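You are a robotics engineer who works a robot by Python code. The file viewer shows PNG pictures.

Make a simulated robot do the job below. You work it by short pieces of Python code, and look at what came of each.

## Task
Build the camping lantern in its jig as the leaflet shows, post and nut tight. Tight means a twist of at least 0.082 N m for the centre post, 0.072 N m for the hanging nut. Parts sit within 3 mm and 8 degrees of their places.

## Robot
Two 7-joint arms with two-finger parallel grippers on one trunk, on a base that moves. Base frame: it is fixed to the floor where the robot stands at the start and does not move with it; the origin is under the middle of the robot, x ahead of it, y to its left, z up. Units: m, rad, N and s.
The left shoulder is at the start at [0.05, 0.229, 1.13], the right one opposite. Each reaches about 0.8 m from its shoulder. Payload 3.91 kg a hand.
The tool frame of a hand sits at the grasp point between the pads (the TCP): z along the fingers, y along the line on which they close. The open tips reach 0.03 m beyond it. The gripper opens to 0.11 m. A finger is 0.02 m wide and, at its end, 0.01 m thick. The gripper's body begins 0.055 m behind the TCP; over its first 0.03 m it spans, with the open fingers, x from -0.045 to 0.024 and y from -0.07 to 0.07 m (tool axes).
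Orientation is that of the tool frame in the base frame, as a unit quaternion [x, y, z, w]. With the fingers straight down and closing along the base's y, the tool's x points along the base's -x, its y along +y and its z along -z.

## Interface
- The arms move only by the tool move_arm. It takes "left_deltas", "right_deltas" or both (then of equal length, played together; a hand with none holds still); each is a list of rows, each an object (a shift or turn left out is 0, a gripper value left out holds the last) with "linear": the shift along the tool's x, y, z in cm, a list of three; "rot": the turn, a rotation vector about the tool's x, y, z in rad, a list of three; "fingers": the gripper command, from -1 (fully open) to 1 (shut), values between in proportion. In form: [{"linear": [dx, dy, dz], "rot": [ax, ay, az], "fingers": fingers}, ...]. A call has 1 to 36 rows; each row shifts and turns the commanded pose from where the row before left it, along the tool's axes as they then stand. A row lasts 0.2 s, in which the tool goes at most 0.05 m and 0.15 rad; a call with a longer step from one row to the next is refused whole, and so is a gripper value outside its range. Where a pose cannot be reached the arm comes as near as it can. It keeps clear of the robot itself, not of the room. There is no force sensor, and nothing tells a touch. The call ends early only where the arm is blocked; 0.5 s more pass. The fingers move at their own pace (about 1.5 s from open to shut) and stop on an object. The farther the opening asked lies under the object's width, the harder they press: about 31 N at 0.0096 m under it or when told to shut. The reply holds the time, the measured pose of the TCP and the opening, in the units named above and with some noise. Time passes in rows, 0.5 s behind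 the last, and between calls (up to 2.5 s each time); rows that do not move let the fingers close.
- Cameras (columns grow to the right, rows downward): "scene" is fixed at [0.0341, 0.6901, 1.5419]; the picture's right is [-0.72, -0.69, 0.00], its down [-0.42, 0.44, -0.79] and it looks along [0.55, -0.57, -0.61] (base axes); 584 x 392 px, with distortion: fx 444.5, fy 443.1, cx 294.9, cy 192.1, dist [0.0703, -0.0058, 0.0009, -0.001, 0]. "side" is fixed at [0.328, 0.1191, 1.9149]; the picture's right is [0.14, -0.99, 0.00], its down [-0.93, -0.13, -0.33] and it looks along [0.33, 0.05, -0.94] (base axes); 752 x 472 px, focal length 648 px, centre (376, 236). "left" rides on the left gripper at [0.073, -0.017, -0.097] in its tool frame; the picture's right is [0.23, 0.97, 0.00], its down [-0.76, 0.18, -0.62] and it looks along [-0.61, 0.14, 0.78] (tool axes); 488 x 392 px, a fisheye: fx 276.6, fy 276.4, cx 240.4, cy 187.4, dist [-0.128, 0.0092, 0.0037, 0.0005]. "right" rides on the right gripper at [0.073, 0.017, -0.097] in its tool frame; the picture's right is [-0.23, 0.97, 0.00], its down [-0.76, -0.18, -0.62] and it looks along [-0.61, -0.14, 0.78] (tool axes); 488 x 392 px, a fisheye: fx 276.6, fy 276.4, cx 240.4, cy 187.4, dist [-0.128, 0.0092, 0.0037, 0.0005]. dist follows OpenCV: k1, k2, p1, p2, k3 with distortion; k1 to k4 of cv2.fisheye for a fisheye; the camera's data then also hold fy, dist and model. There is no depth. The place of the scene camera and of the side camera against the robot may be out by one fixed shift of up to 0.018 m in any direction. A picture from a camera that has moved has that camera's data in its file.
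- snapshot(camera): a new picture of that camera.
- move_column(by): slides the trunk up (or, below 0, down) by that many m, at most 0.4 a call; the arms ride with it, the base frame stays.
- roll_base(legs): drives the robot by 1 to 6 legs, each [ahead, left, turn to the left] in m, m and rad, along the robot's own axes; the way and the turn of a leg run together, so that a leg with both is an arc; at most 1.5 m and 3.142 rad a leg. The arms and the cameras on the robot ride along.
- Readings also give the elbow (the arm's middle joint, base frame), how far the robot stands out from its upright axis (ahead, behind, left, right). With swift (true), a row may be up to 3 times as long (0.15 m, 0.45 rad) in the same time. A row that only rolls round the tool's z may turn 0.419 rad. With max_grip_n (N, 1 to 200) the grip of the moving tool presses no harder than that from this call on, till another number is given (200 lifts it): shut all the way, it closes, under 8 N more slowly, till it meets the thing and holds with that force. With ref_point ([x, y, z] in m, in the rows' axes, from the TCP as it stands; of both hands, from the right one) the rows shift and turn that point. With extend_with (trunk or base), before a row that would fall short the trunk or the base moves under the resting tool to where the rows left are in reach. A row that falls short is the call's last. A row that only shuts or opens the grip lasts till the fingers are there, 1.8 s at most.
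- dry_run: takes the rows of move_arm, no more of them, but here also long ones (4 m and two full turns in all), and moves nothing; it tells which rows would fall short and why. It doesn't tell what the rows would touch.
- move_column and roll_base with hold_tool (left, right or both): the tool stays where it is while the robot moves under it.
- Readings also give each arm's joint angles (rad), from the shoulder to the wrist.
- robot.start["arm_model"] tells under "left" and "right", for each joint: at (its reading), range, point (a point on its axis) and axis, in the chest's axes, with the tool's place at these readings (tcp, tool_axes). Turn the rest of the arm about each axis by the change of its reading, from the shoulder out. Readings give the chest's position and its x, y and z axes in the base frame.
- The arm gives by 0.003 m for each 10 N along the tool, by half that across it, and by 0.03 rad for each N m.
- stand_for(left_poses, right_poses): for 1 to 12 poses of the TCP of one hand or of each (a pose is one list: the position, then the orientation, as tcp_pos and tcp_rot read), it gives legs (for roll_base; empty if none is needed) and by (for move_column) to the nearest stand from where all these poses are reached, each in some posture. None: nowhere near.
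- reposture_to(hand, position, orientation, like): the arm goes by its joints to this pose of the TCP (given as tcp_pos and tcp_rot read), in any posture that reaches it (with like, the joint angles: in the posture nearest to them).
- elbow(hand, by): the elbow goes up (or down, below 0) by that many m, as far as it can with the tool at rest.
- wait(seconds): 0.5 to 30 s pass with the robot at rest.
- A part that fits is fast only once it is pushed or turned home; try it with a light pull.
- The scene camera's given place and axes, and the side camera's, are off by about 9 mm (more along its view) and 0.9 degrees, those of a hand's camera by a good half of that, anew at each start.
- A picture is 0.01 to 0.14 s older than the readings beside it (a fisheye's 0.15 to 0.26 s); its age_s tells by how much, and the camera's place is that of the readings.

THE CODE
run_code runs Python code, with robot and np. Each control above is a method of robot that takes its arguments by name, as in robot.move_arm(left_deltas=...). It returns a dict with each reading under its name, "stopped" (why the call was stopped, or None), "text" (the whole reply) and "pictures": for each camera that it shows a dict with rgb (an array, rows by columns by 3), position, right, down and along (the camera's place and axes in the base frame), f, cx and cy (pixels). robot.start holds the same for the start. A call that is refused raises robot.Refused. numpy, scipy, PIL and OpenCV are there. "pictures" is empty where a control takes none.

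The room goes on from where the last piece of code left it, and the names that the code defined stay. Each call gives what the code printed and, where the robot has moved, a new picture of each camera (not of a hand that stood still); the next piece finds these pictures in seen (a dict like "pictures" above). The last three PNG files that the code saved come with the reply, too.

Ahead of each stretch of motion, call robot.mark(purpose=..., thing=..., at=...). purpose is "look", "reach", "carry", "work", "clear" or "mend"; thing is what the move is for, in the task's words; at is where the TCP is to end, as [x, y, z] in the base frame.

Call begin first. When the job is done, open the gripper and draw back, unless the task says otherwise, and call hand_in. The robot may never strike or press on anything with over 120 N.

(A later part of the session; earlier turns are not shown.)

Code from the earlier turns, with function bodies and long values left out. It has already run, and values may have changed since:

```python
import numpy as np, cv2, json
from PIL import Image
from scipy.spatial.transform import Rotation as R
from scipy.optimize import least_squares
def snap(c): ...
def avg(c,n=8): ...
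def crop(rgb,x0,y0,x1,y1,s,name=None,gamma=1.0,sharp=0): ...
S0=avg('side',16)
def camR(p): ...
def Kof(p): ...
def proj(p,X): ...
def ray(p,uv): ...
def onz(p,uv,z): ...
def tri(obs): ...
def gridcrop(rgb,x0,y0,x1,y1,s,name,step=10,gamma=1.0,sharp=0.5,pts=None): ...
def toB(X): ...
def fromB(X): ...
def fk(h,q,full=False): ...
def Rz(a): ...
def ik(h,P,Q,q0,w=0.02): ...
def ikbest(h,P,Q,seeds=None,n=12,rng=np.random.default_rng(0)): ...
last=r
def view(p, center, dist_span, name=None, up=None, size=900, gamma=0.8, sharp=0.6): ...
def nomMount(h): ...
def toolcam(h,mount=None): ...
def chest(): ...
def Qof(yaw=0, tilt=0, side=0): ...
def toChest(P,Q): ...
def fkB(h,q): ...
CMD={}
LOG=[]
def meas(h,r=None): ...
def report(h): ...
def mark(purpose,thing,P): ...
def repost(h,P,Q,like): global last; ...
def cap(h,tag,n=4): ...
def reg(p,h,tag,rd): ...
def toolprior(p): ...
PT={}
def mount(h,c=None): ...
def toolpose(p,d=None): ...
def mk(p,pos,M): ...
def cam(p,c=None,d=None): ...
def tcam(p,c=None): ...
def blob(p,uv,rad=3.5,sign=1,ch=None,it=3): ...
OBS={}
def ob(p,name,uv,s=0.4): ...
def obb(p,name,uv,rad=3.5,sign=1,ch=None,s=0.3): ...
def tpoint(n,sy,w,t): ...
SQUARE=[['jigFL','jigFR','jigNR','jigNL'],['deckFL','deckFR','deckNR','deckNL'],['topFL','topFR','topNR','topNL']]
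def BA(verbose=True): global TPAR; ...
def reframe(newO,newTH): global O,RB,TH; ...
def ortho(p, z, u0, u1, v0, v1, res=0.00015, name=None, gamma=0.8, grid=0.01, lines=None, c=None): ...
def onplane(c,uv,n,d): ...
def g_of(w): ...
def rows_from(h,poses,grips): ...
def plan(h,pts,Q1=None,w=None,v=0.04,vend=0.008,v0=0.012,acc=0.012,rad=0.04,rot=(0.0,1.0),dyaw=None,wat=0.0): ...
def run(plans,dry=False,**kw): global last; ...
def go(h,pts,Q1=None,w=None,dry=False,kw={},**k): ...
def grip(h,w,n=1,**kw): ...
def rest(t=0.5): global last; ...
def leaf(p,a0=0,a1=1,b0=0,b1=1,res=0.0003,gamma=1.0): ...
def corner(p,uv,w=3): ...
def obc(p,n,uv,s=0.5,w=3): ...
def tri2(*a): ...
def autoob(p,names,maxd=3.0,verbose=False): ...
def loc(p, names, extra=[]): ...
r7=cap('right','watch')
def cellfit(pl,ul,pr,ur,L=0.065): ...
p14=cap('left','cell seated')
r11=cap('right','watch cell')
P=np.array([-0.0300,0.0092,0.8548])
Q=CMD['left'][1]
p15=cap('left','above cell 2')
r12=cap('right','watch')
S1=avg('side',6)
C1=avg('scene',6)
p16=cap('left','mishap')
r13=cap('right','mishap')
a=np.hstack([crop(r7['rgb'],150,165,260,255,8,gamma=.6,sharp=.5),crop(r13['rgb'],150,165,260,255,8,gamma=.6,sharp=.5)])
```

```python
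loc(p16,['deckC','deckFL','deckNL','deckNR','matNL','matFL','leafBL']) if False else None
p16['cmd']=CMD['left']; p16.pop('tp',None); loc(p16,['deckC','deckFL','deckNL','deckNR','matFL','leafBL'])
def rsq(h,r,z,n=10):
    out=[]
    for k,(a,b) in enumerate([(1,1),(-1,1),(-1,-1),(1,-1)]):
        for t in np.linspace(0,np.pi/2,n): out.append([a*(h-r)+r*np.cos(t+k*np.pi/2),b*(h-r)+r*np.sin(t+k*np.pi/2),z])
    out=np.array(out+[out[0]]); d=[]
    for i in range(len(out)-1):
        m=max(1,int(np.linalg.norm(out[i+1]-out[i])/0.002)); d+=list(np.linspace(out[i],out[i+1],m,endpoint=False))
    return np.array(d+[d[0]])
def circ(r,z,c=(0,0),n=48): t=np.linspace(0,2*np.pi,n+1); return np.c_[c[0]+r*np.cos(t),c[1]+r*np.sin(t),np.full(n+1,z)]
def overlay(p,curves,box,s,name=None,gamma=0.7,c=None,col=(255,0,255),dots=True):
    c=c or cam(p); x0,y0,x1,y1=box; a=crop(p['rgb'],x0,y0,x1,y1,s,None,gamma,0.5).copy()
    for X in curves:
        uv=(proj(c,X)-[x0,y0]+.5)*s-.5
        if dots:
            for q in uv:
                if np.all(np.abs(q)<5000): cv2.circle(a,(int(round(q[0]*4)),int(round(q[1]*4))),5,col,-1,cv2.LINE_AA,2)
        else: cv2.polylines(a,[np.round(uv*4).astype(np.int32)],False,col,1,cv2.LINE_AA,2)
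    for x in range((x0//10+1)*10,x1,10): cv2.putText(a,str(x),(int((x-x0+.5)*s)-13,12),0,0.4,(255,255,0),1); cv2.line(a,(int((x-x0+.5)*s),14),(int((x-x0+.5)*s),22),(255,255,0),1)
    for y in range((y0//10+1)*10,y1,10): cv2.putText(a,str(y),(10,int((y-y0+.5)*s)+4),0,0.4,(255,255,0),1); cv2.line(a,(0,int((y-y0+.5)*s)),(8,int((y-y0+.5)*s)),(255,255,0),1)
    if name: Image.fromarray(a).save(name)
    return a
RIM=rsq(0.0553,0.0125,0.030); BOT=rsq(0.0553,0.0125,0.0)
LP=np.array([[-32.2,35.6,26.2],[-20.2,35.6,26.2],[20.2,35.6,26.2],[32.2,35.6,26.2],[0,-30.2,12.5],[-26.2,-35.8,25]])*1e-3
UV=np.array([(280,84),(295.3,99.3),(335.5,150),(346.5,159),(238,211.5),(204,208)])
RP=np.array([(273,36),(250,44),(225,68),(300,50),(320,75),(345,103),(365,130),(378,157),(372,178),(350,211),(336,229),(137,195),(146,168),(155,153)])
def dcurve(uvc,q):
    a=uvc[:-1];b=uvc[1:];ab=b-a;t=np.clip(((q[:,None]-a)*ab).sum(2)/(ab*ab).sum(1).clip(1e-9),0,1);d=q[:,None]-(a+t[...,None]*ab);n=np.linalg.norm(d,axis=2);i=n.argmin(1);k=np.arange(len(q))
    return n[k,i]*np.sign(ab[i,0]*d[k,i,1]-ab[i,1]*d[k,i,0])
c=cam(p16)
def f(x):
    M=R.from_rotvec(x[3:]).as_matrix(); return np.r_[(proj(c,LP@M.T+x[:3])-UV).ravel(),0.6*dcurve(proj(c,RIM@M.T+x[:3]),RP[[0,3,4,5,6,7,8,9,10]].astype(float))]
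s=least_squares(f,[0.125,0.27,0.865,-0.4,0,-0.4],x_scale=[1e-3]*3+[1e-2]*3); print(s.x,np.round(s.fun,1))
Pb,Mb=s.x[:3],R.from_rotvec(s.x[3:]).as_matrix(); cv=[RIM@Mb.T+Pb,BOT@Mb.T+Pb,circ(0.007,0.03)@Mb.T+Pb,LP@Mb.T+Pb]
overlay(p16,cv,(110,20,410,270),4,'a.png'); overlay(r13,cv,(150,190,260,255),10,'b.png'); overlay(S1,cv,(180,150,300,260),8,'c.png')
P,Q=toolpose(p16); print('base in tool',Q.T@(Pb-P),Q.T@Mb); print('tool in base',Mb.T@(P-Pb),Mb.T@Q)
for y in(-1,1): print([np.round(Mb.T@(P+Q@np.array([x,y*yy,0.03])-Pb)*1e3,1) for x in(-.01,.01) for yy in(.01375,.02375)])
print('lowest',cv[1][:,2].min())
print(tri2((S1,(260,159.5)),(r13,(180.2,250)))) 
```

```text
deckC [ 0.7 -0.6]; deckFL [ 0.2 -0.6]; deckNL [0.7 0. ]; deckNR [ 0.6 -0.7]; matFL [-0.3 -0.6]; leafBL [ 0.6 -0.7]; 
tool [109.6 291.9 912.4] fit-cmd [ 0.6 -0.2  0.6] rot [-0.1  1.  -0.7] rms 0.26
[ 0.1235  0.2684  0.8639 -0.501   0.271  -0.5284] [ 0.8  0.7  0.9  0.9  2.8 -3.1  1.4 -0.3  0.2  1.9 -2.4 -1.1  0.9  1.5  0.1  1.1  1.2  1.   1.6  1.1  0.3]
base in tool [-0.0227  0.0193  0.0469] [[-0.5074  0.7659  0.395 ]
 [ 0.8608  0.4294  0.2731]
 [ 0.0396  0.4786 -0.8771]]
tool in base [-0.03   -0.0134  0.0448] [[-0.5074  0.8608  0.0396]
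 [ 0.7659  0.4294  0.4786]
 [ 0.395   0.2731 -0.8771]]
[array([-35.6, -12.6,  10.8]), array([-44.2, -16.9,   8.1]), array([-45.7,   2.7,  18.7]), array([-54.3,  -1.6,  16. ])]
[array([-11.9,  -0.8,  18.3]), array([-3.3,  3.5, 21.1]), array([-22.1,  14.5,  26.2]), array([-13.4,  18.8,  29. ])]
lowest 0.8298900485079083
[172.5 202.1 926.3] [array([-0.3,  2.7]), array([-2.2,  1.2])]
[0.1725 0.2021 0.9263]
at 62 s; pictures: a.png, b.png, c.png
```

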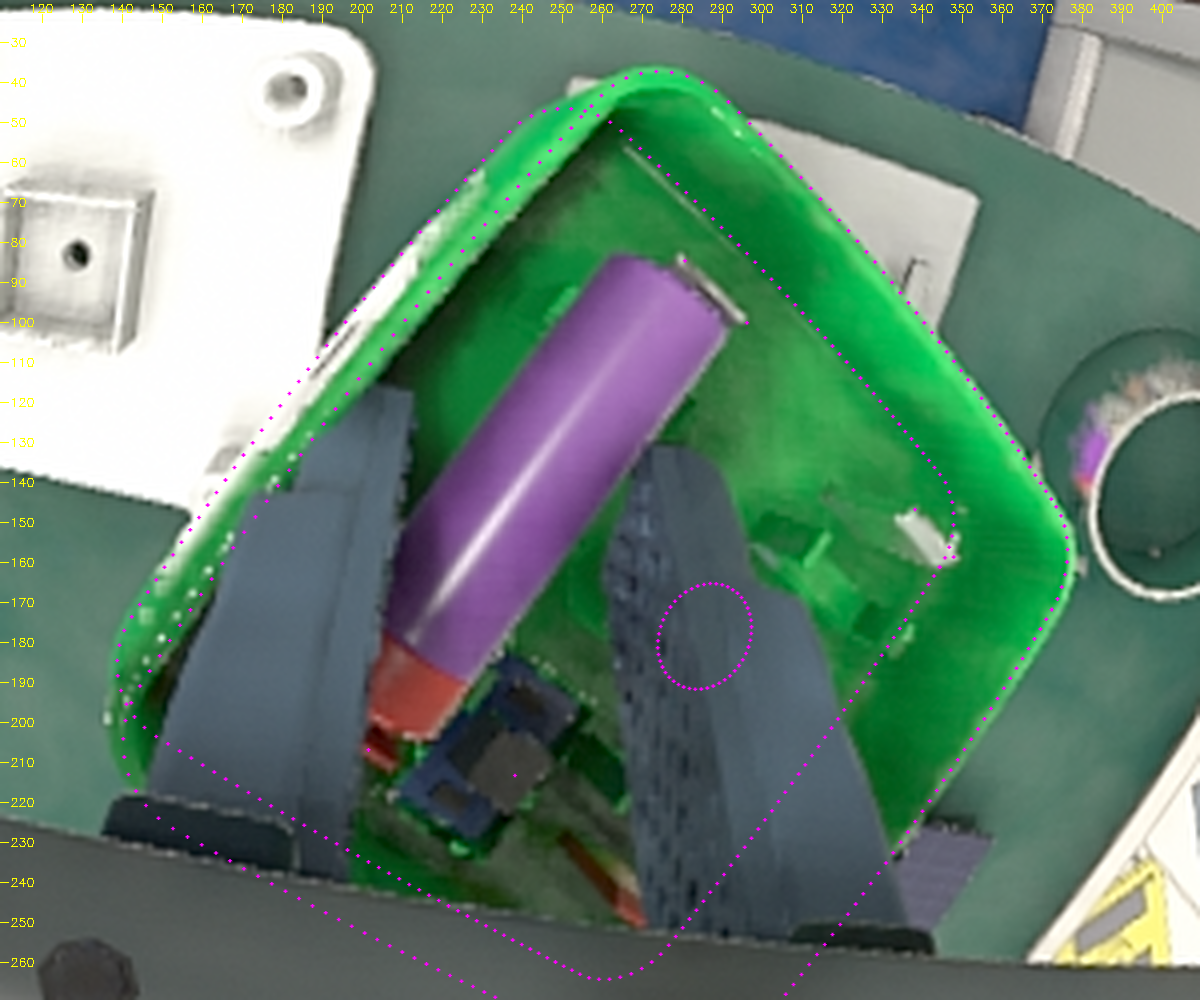

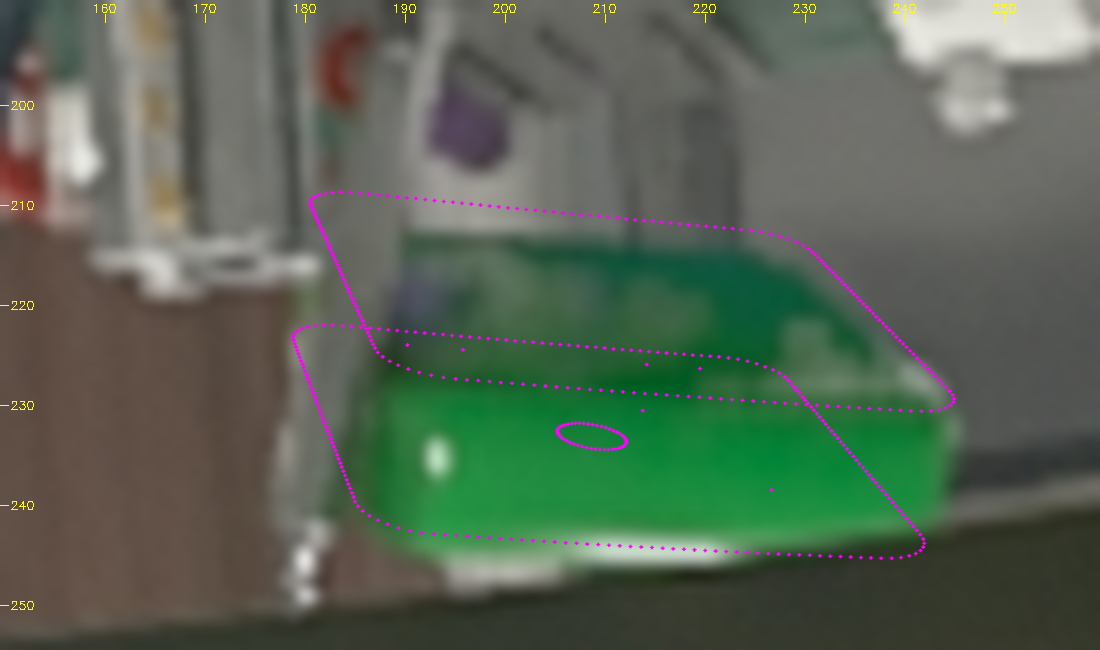

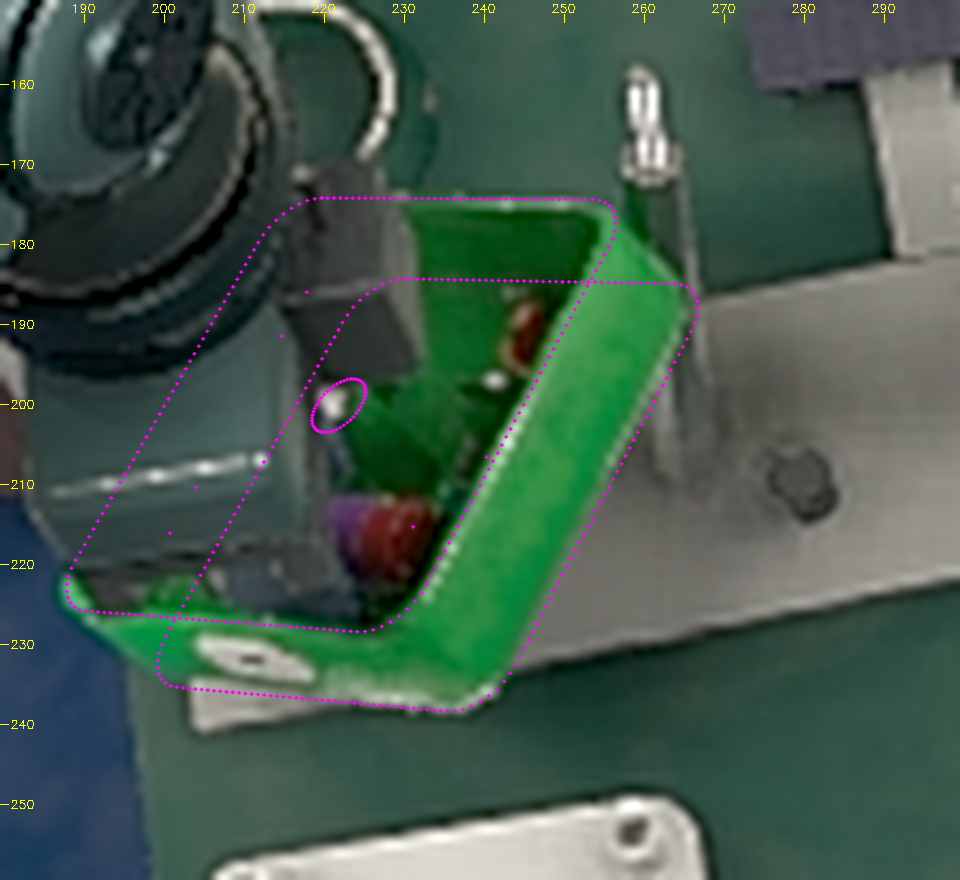

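```python
HB=(Q.T@(Pb-P),Q.T@Mb)
def run(plans,dry=False,**kw):
    global last
    n=max(len(p[0]) for p in plans.values())
    for h,(ps,gs) in plans.items():
        while len(ps)<n: ps.append(ps[-1]); gs.append(None)
    for k in range(0,n,36):
        a={h+'_deltas':rows_from(h,ps[k:k+36],gs[k:k+36]) for h,(ps,gs) in plans.items()}
        if dry: print(n,'rows',robot.dry_run(**a)['text']); return
        last=robot.move_arm(**a,**kw); LOG.append(last['text'])
        for h,(ps,gs) in plans.items(): CMD[h]=ps[min(k+36,n)-1]
        if last['stopped']:
            print('STOPPED',last['text'])
            for h in plans: CMD[h]=meas(h)
            raise RuntimeError('stopped')
    for h in plans: report(h)
mark('mend','lantern base tray',[0.04,0.31,0.94])
pl=plan('left',[[0.102,0.312,0.917],[0.04,0.31,0.94]],v=0.012,v0=0.004,acc=0.002,vend=0.004,rad=0.01)
pr=plan('right',[[0.0,-0.225,0.945]],Qof(90,35),v=0.02)
run({'left':pl,'right':pr})
rest()
p17=cap('left','mishap 2'); r14=cap('right','mishap 2'); S2=avg('side',4); reg(S2,'side','mishap 2',None); C2=avg('scene',4); reg(C2,'scene','mishap 2',None)
a=np.hstack([crop(S1['rgb'],180,140,320,260,6,gamma=.7,sharp=.5),crop(S2['rgb'],180,140,320,260,6,gamma=.7,sharp=.5)]); Image.fromarray(a).save('a.png')
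P,Q=toolpose(p17); Pb2,Mb2=P+Q@HB[0],Q@HB[1]; cv=[RIM@Mb2.T+Pb2,BOT@Mb2.T+Pb2]
overlay(p17,cv,(110,20,410,270),4,'b.png'); overlay(r14,cv,(160,150,300,255),8,'c.png')
```

```text
left t 65.1 cmd [0.04 0.31 0.94] meas-cmd mm [ 3.2 -3.9  1.4] rot mrad [ 2.  1. -0.] w 0.0256 q [1.52, 1.215, -1.518, 1.981, 1.621, -1.653, -0.852] stopped None
right t 65.1 cmd [ 0.    -0.225  0.945] meas-cmd mm [1.1 0.1 0.6] rot mrad [-0. -3.  5.] w 0.1103 q [1.47, 1.388, -1.576, 2.224, 1.941, -1.061, -0.86] stopped None
at 66 s; pictures: scene, right, left, side, a.png, b.png, c.png
```

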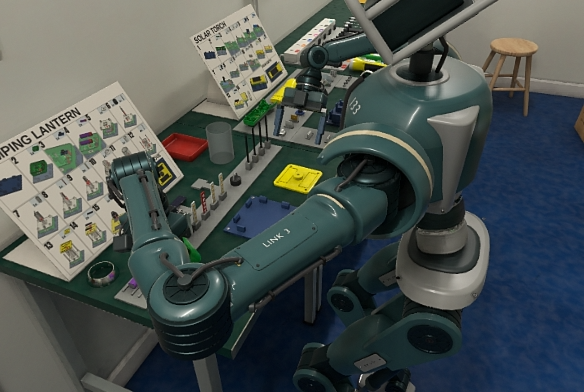

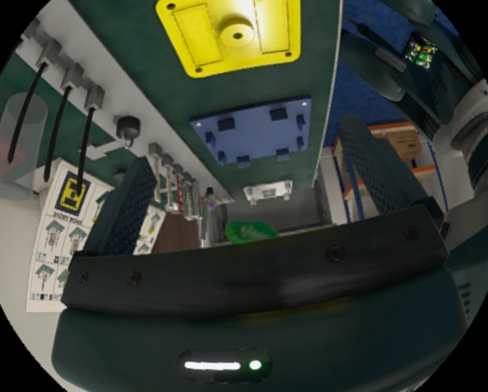

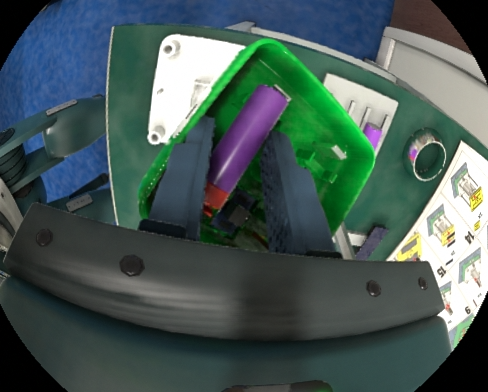

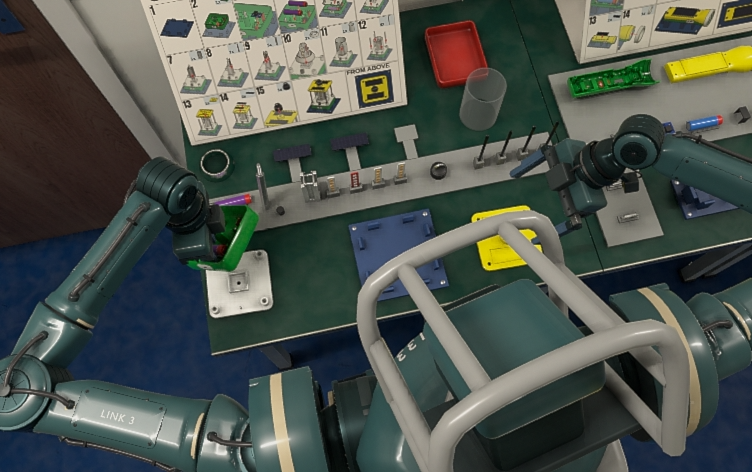

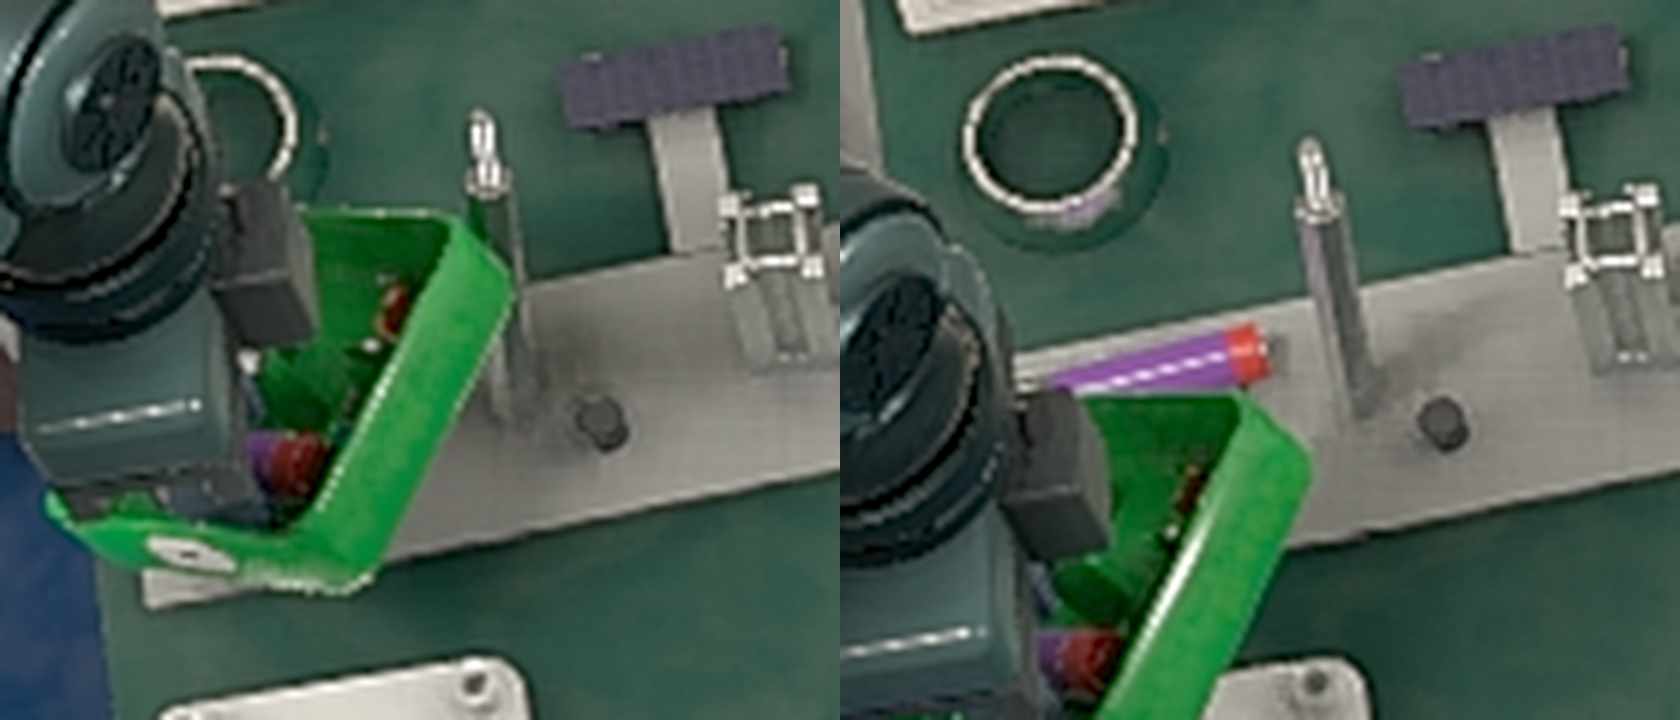

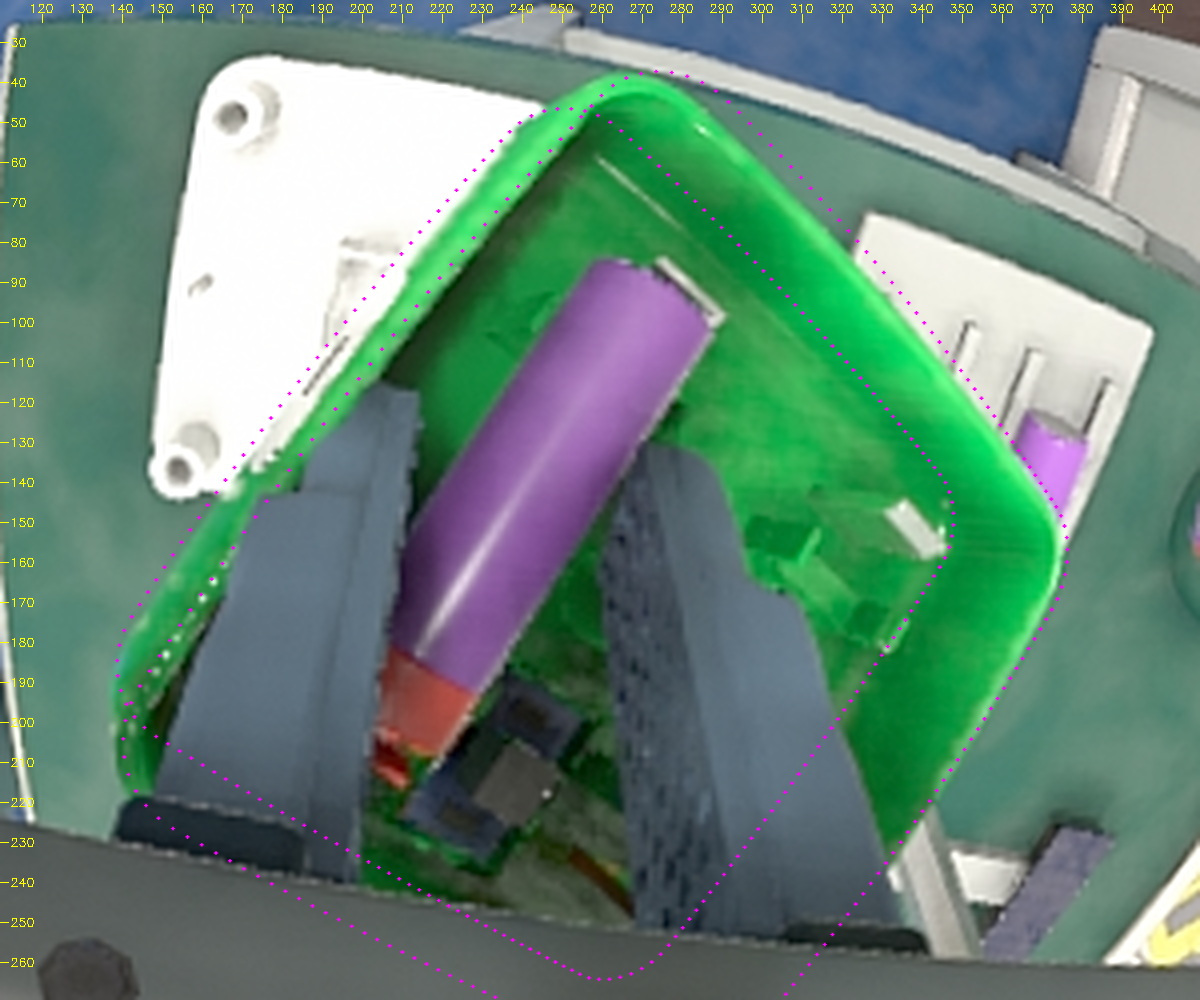

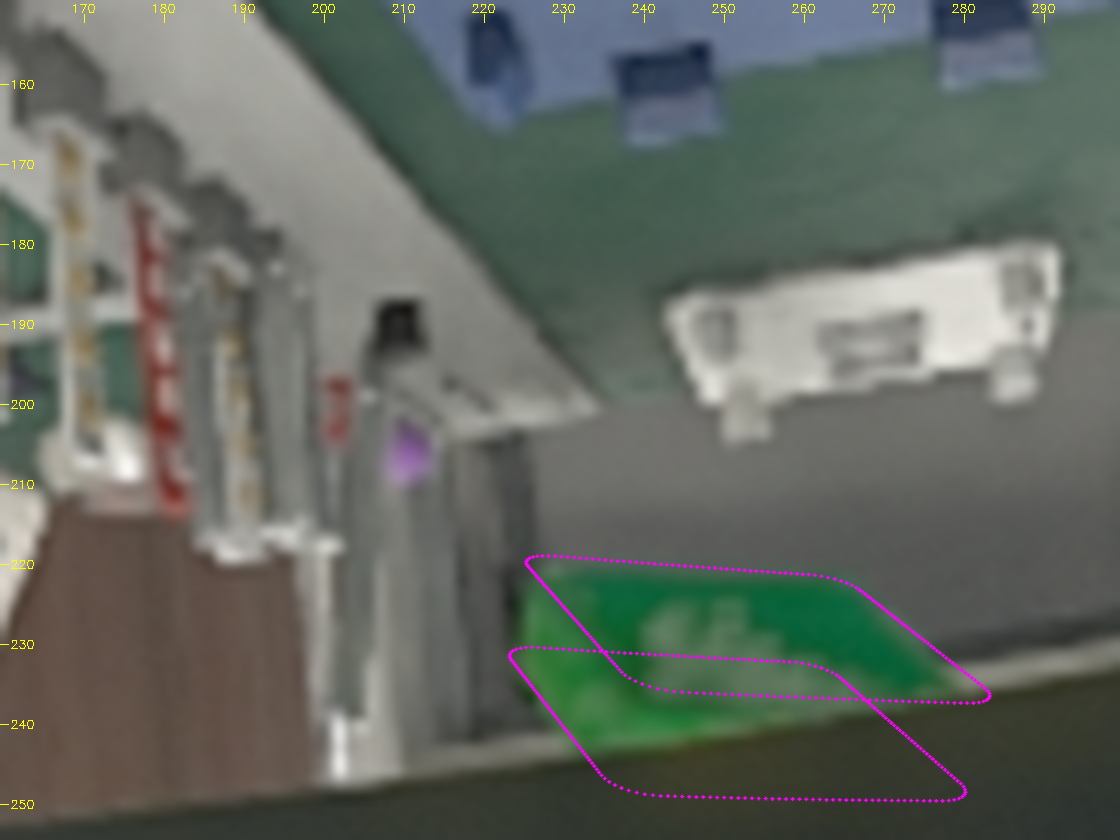

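```python
from scipy.spatial import ConvexHull
def samp(img,uv): 
    uv=np.asarray(uv,np.float32); return cv2.remap(img,uv[...,0].reshape(1,-1) if uv.ndim==2 else uv[...,0],uv[...,1].reshape(1,-1) if uv.ndim==2 else uv[...,1],cv2.INTER_LINEAR)
def green(p):
    a=np.asarray(p['rgb'],np.float32); return np.clip((a[...,1]-np.maximum(a[...,0],a[...,2]))/(a[...,1]+15),0,0.55)
def hullpts(c,X,n=140):
    # silhouette samples of a convex body given by the points X: 3D points and outward image normals
    d=X-c['position']; d/=np.linalg.norm(d,axis=1)[:,None]; z=d.mean(0); z/=np.linalg.norm(z); x=np.cross(z,[0.3,0.5,0.8]); x/=np.linalg.norm(x); y=np.cross(z,x)
    g=np.c_[d@x,d@y]/(d@z)[:,None]; v=ConvexHull(g).vertices; v=np.r_[v,v[0]]; S=np.r_[0,np.cumsum(np.linalg.norm(np.diff(g[v],axis=0),axis=1))]
    s=np.linspace(0,S[-1],n,endpoint=False); f=lambda s:np.c_[[np.interp(s%S[-1],S,X[v,j]) for j in range(3)]].T
    Y=f(s); t=proj(c,f(s+S[-1]/n/2))-proj(c,f(s-S[-1]/n/2)); N=np.c_[t[:,1],-t[:,0]]; N/=np.linalg.norm(N,axis=1)[:,None]
    N*=np.sign(((proj(c,Y)-proj(c,X.mean(0)))*N).sum(1))[:,None]; return Y,N
def edgefind(img,uv,N,rng,thr,signed=True):
    k=np.arange(-rng,rng+.01,0.25); pr=samp(img,uv[:,None]+k[None,:,None]*N[:,None]); 
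    pr=pr if pr.ndim==3 else pr[...,None]
    g=(pr[:,:-4]-pr[:,4:]); g=g[...,0] if (signed and g.shape[2]==1) else np.linalg.norm(g,axis=2); kk=k[2:-2]; i=g.argmax(1); off=[];ok=[]
    for j in range(len(uv)):
        m=np.abs(kk-kk[i[j]])<=1.01; w=np.clip(g[j]-0.4*g[j,i[j]],0,None)*m; off.append((w*kk).sum()/max(w.sum(),1e-9)); ok.append(g[j,i[j]]>thr and 0<i[j]<len(kk)-1)
    return np.array(off),np.array(ok)
def fitsil(views,model,P,M,feat,thr,rngs=(8,5,3,2),masks=None,prior=None,pts=None):
    for rng in rngs:
        D=[]
        for j,p in enumerate(views):
            c=cam(p); Y,N=hullpts(c,model@M.T+P); uv=proj(c,Y); off,ok=edgefind(feat(p),uv,N,rng,thr)
            if masks and masks[j]: ok&=masks[j](uv)
            D.append((c,(Y[ok]-P)@M,N[ok],uv[ok]+off[ok,None]*N[ok]))
        def f(x):
            M2=R.from_rotvec(x[3:]).as_matrix()@M; r=[((proj(c,L@M2.T+P+x[:3])-U)*N).sum(1) for c,L,N,U in D if len(L)]
            if pts: r+=[((proj(cam(p),np.atleast_2d(l)@M2.T+P+x[:3])-u)*w).ravel() for p,l,u,w in pts]
            return np.concatenate(r+[x/(prior if prior is not None else np.r_[[0.05]*3,[0.5]*3])])
        s=least_squares(f,np.zeros(6),x_scale=[1e-3]*3+[1e-2]*3,loss='cauchy',f_scale=0.6); P=P+s.x[:3]; M=R.from_rotvec(s.x[3:]).as_matrix()@M
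    print('n',[len(d[1]) for d in D],'med',np.median(np.abs(s.fun)).round(2),'P',np.round(P*1e3,1),'rot deg',np.round(np.degrees(R.from_matrix(M).as_rotvec()),2))
    return P,M,D
BM=np.vstack([RIM,rsq(0.0553,0.0125,0.0015),rsq(0.054,0.011,0)])
def handmask(uv): return (uv[:,1]<205+ (uv[:,0]-30)*0.14)
loc(p17,['deckNL','deckNR','matNL','matFL','leafBL']); loc(r14,['jigNR','jigFR','topFL','topNL','topC'])
Pb2,Mb2,D=fitsil([p17,r14,S2],BM,Pb2,Mb2,green,0.08,masks=[handmask,lambda uv:uv[:,1]<247-(uv[:,0]-200)*0.17,lambda uv:(uv[:,0]>222)|(uv[:,1]>262)])
cv=[RIM@Mb2.T+Pb2,BOT@Mb2.T+Pb2,LP@Mb2.T+Pb2]
overlay(p17,cv,(110,20,410,270),4,'a.png'); overlay(r14,cv,(200,200,300,255),10,'b.png'); overlay(S2,cv,(170,190,280,290),8,'c.png')
P,Q=toolpose(p17); HB=(Q.T@(Pb2-P),Q.T@Mb2); print('tool in base',Mb2.T@(P-Pb2),Mb2.T@Q)
```

```text
deckNL [0.9 0.1]; deckNR [0.8 0.2]; matNL [0.5 0.2]; matFL [ 0.4 -0.3]; leafBL [ 0.6 -0.2]; 
tool [ 42.9 307.  941.3] fit-cmd [ 2.9 -3.   1.3] rot [ 1.8  1.5 -0.4] rms 0.19
jigNR [-0.3  0.3]; jigFR [0.3 0.3]; topFL [0.5 0.5]; topNL [0.8 0.3]; topC [0.5 0.2]; 
tool [   0.6 -225.5  945.6] fit-cmd [ 0.6 -0.5  0.6] rot [-1.4 -2.1  4.2] rms 0.23
n [59, 63, 61] med 0.39 P [ 56.3 282.2 895.8] rot deg [-30.88  16.02 -29.13]
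tool in base [-0.0299 -0.012   0.0428] [[-0.4945  0.8682  0.04  ]
 [ 0.7554  0.4066  0.5138]
 [ 0.4299  0.2843 -0.857 ]]
at 66 s; pictures: a.png, b.png, c.png
```

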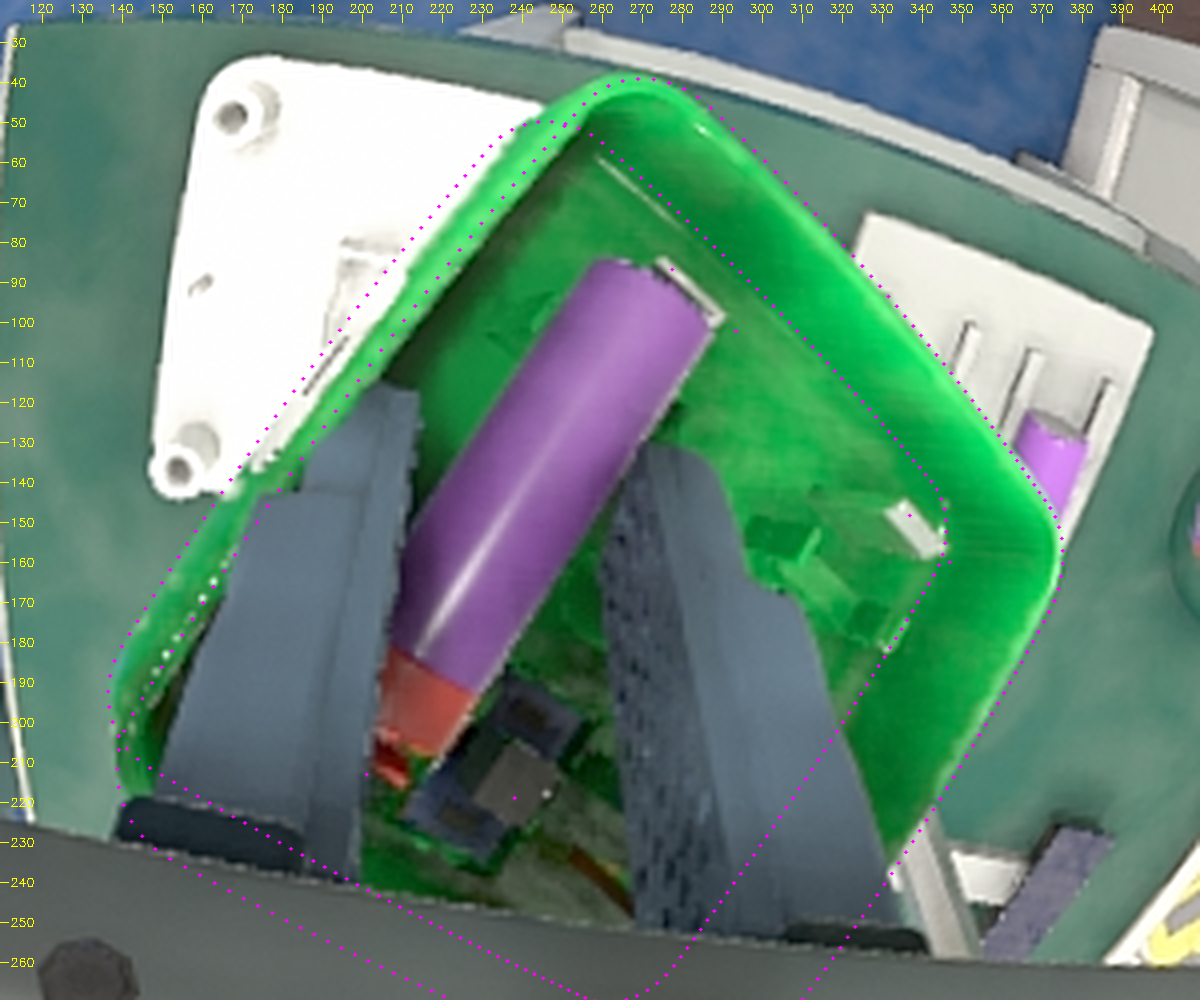

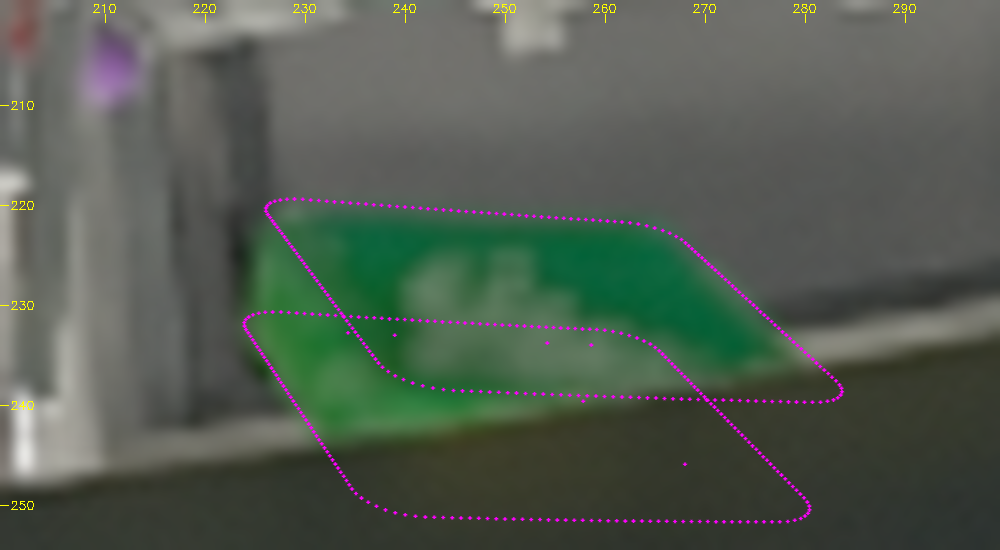

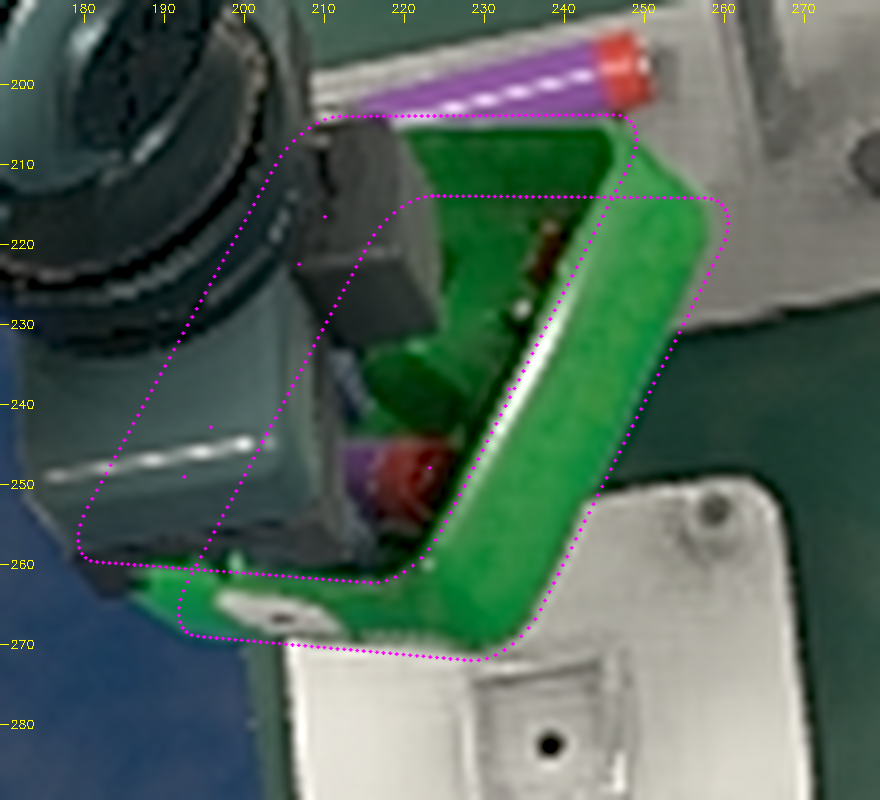

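```python
def plan_obj(h,H,pts,M1,**k):
    # path given for a held body whose pose in the tool is H
    P0,Q0=CMD[h]; CMD[h]=(P0+Q0@H[0],Q0@H[1])
    try: ps,gs=plan(h,pts,M1,**k)
    finally: CMD[h]=(P0,Q0)
    return [(P-M@H[1].T@H[0],M@H[1].T) for P,M in ps],gs
pl=plan_obj('left',HB,[[0.01,0.15,0.865],[0.0005,0.0022,0.850],[0.0005,0.0022,0.836]],np.eye(3),v=0.02,v0=0.005,acc=0.003,vend=0.004,rot=(0,0.75),rad=[0.06,0.012])
for P,Q in pl[0][::2]:
    X=BM@(Q@HB[1]).T+P+Q@HB[0]; print(np.round(P,3),X[:,2].min().round(3),X[:,0].max().round(3),X[:,1].min().round(3))
run({'left':pl},dry=True)
```

```text
[0.037 0.303 0.939] 0.859 0.127 0.214
[0.029 0.281 0.936] 0.857 0.12 0.195
[0.016 0.247 0.93 ] 0.855 0.109 0.166
[0.002 0.205 0.922] 0.853 0.094 0.131
[-0.01   0.162  0.915] 0.852 0.082 0.096
[-0.019  0.118  0.908] 0.853 0.071 0.061
[-0.024  0.074  0.902] 0.855 0.063 0.026
[-0.027  0.034  0.897] 0.854 0.059 -0.01
[-0.028  0.004  0.894] 0.851 0.057 -0.039
[-0.029 -0.009  0.884] 0.841 0.056 -0.053
20 rows every row is in reach
at 66 s; pictures: scene, side
```

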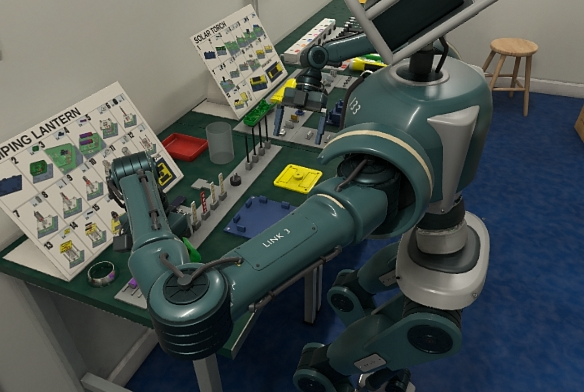

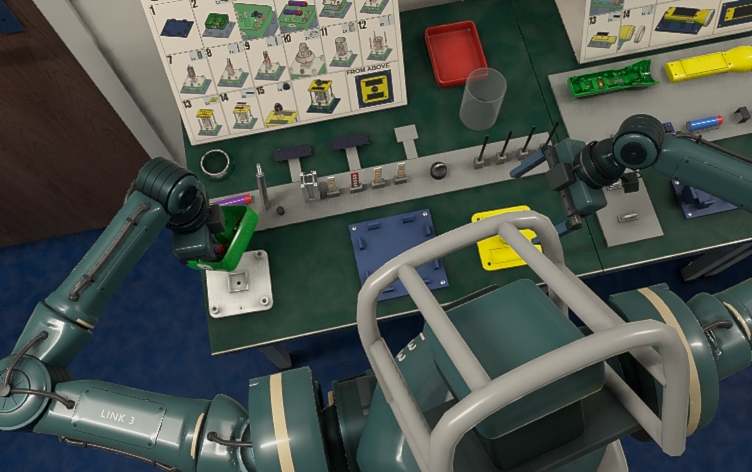

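```python
mark('mend','lantern base tray',pl[0][-1][0])
run({'left':pl}); rest()
p18=cap('left','base back'); r15=cap('right','base back'); S3=avg('side',4); reg(S3,'side','base back',None)
P,Q=toolpose(p18); Pb2,Mb2=P+Q@HB[0],Q@HB[1]
cv=[RIM@Mb2.T+Pb2,BOT@Mb2.T+Pb2,LP@Mb2.T+Pb2,np.array([PT[n] for n in SQUARE[0]])]
overlay(p18,cv,(110,10,410,270),4,'a.png'); overlay(r15,cv,(180,85,330,230),8,'b.png'); overlay(S3,cv,(340,200,460,310),8,'c.png')
```

```text
left t 69.9 cmd [-0.0294 -0.0098  0.8788] meas-cmd mm [ 4.4 -0.6  0.5] rot mrad [ 4. -2.  4.] w 0.0247 q [1.674, -0.106, -1.937, 1.737, 1.695, -1.721, 0.735] stopped None
at 70 s; pictures: scene, left, side, a.png, b.png, c.png
```

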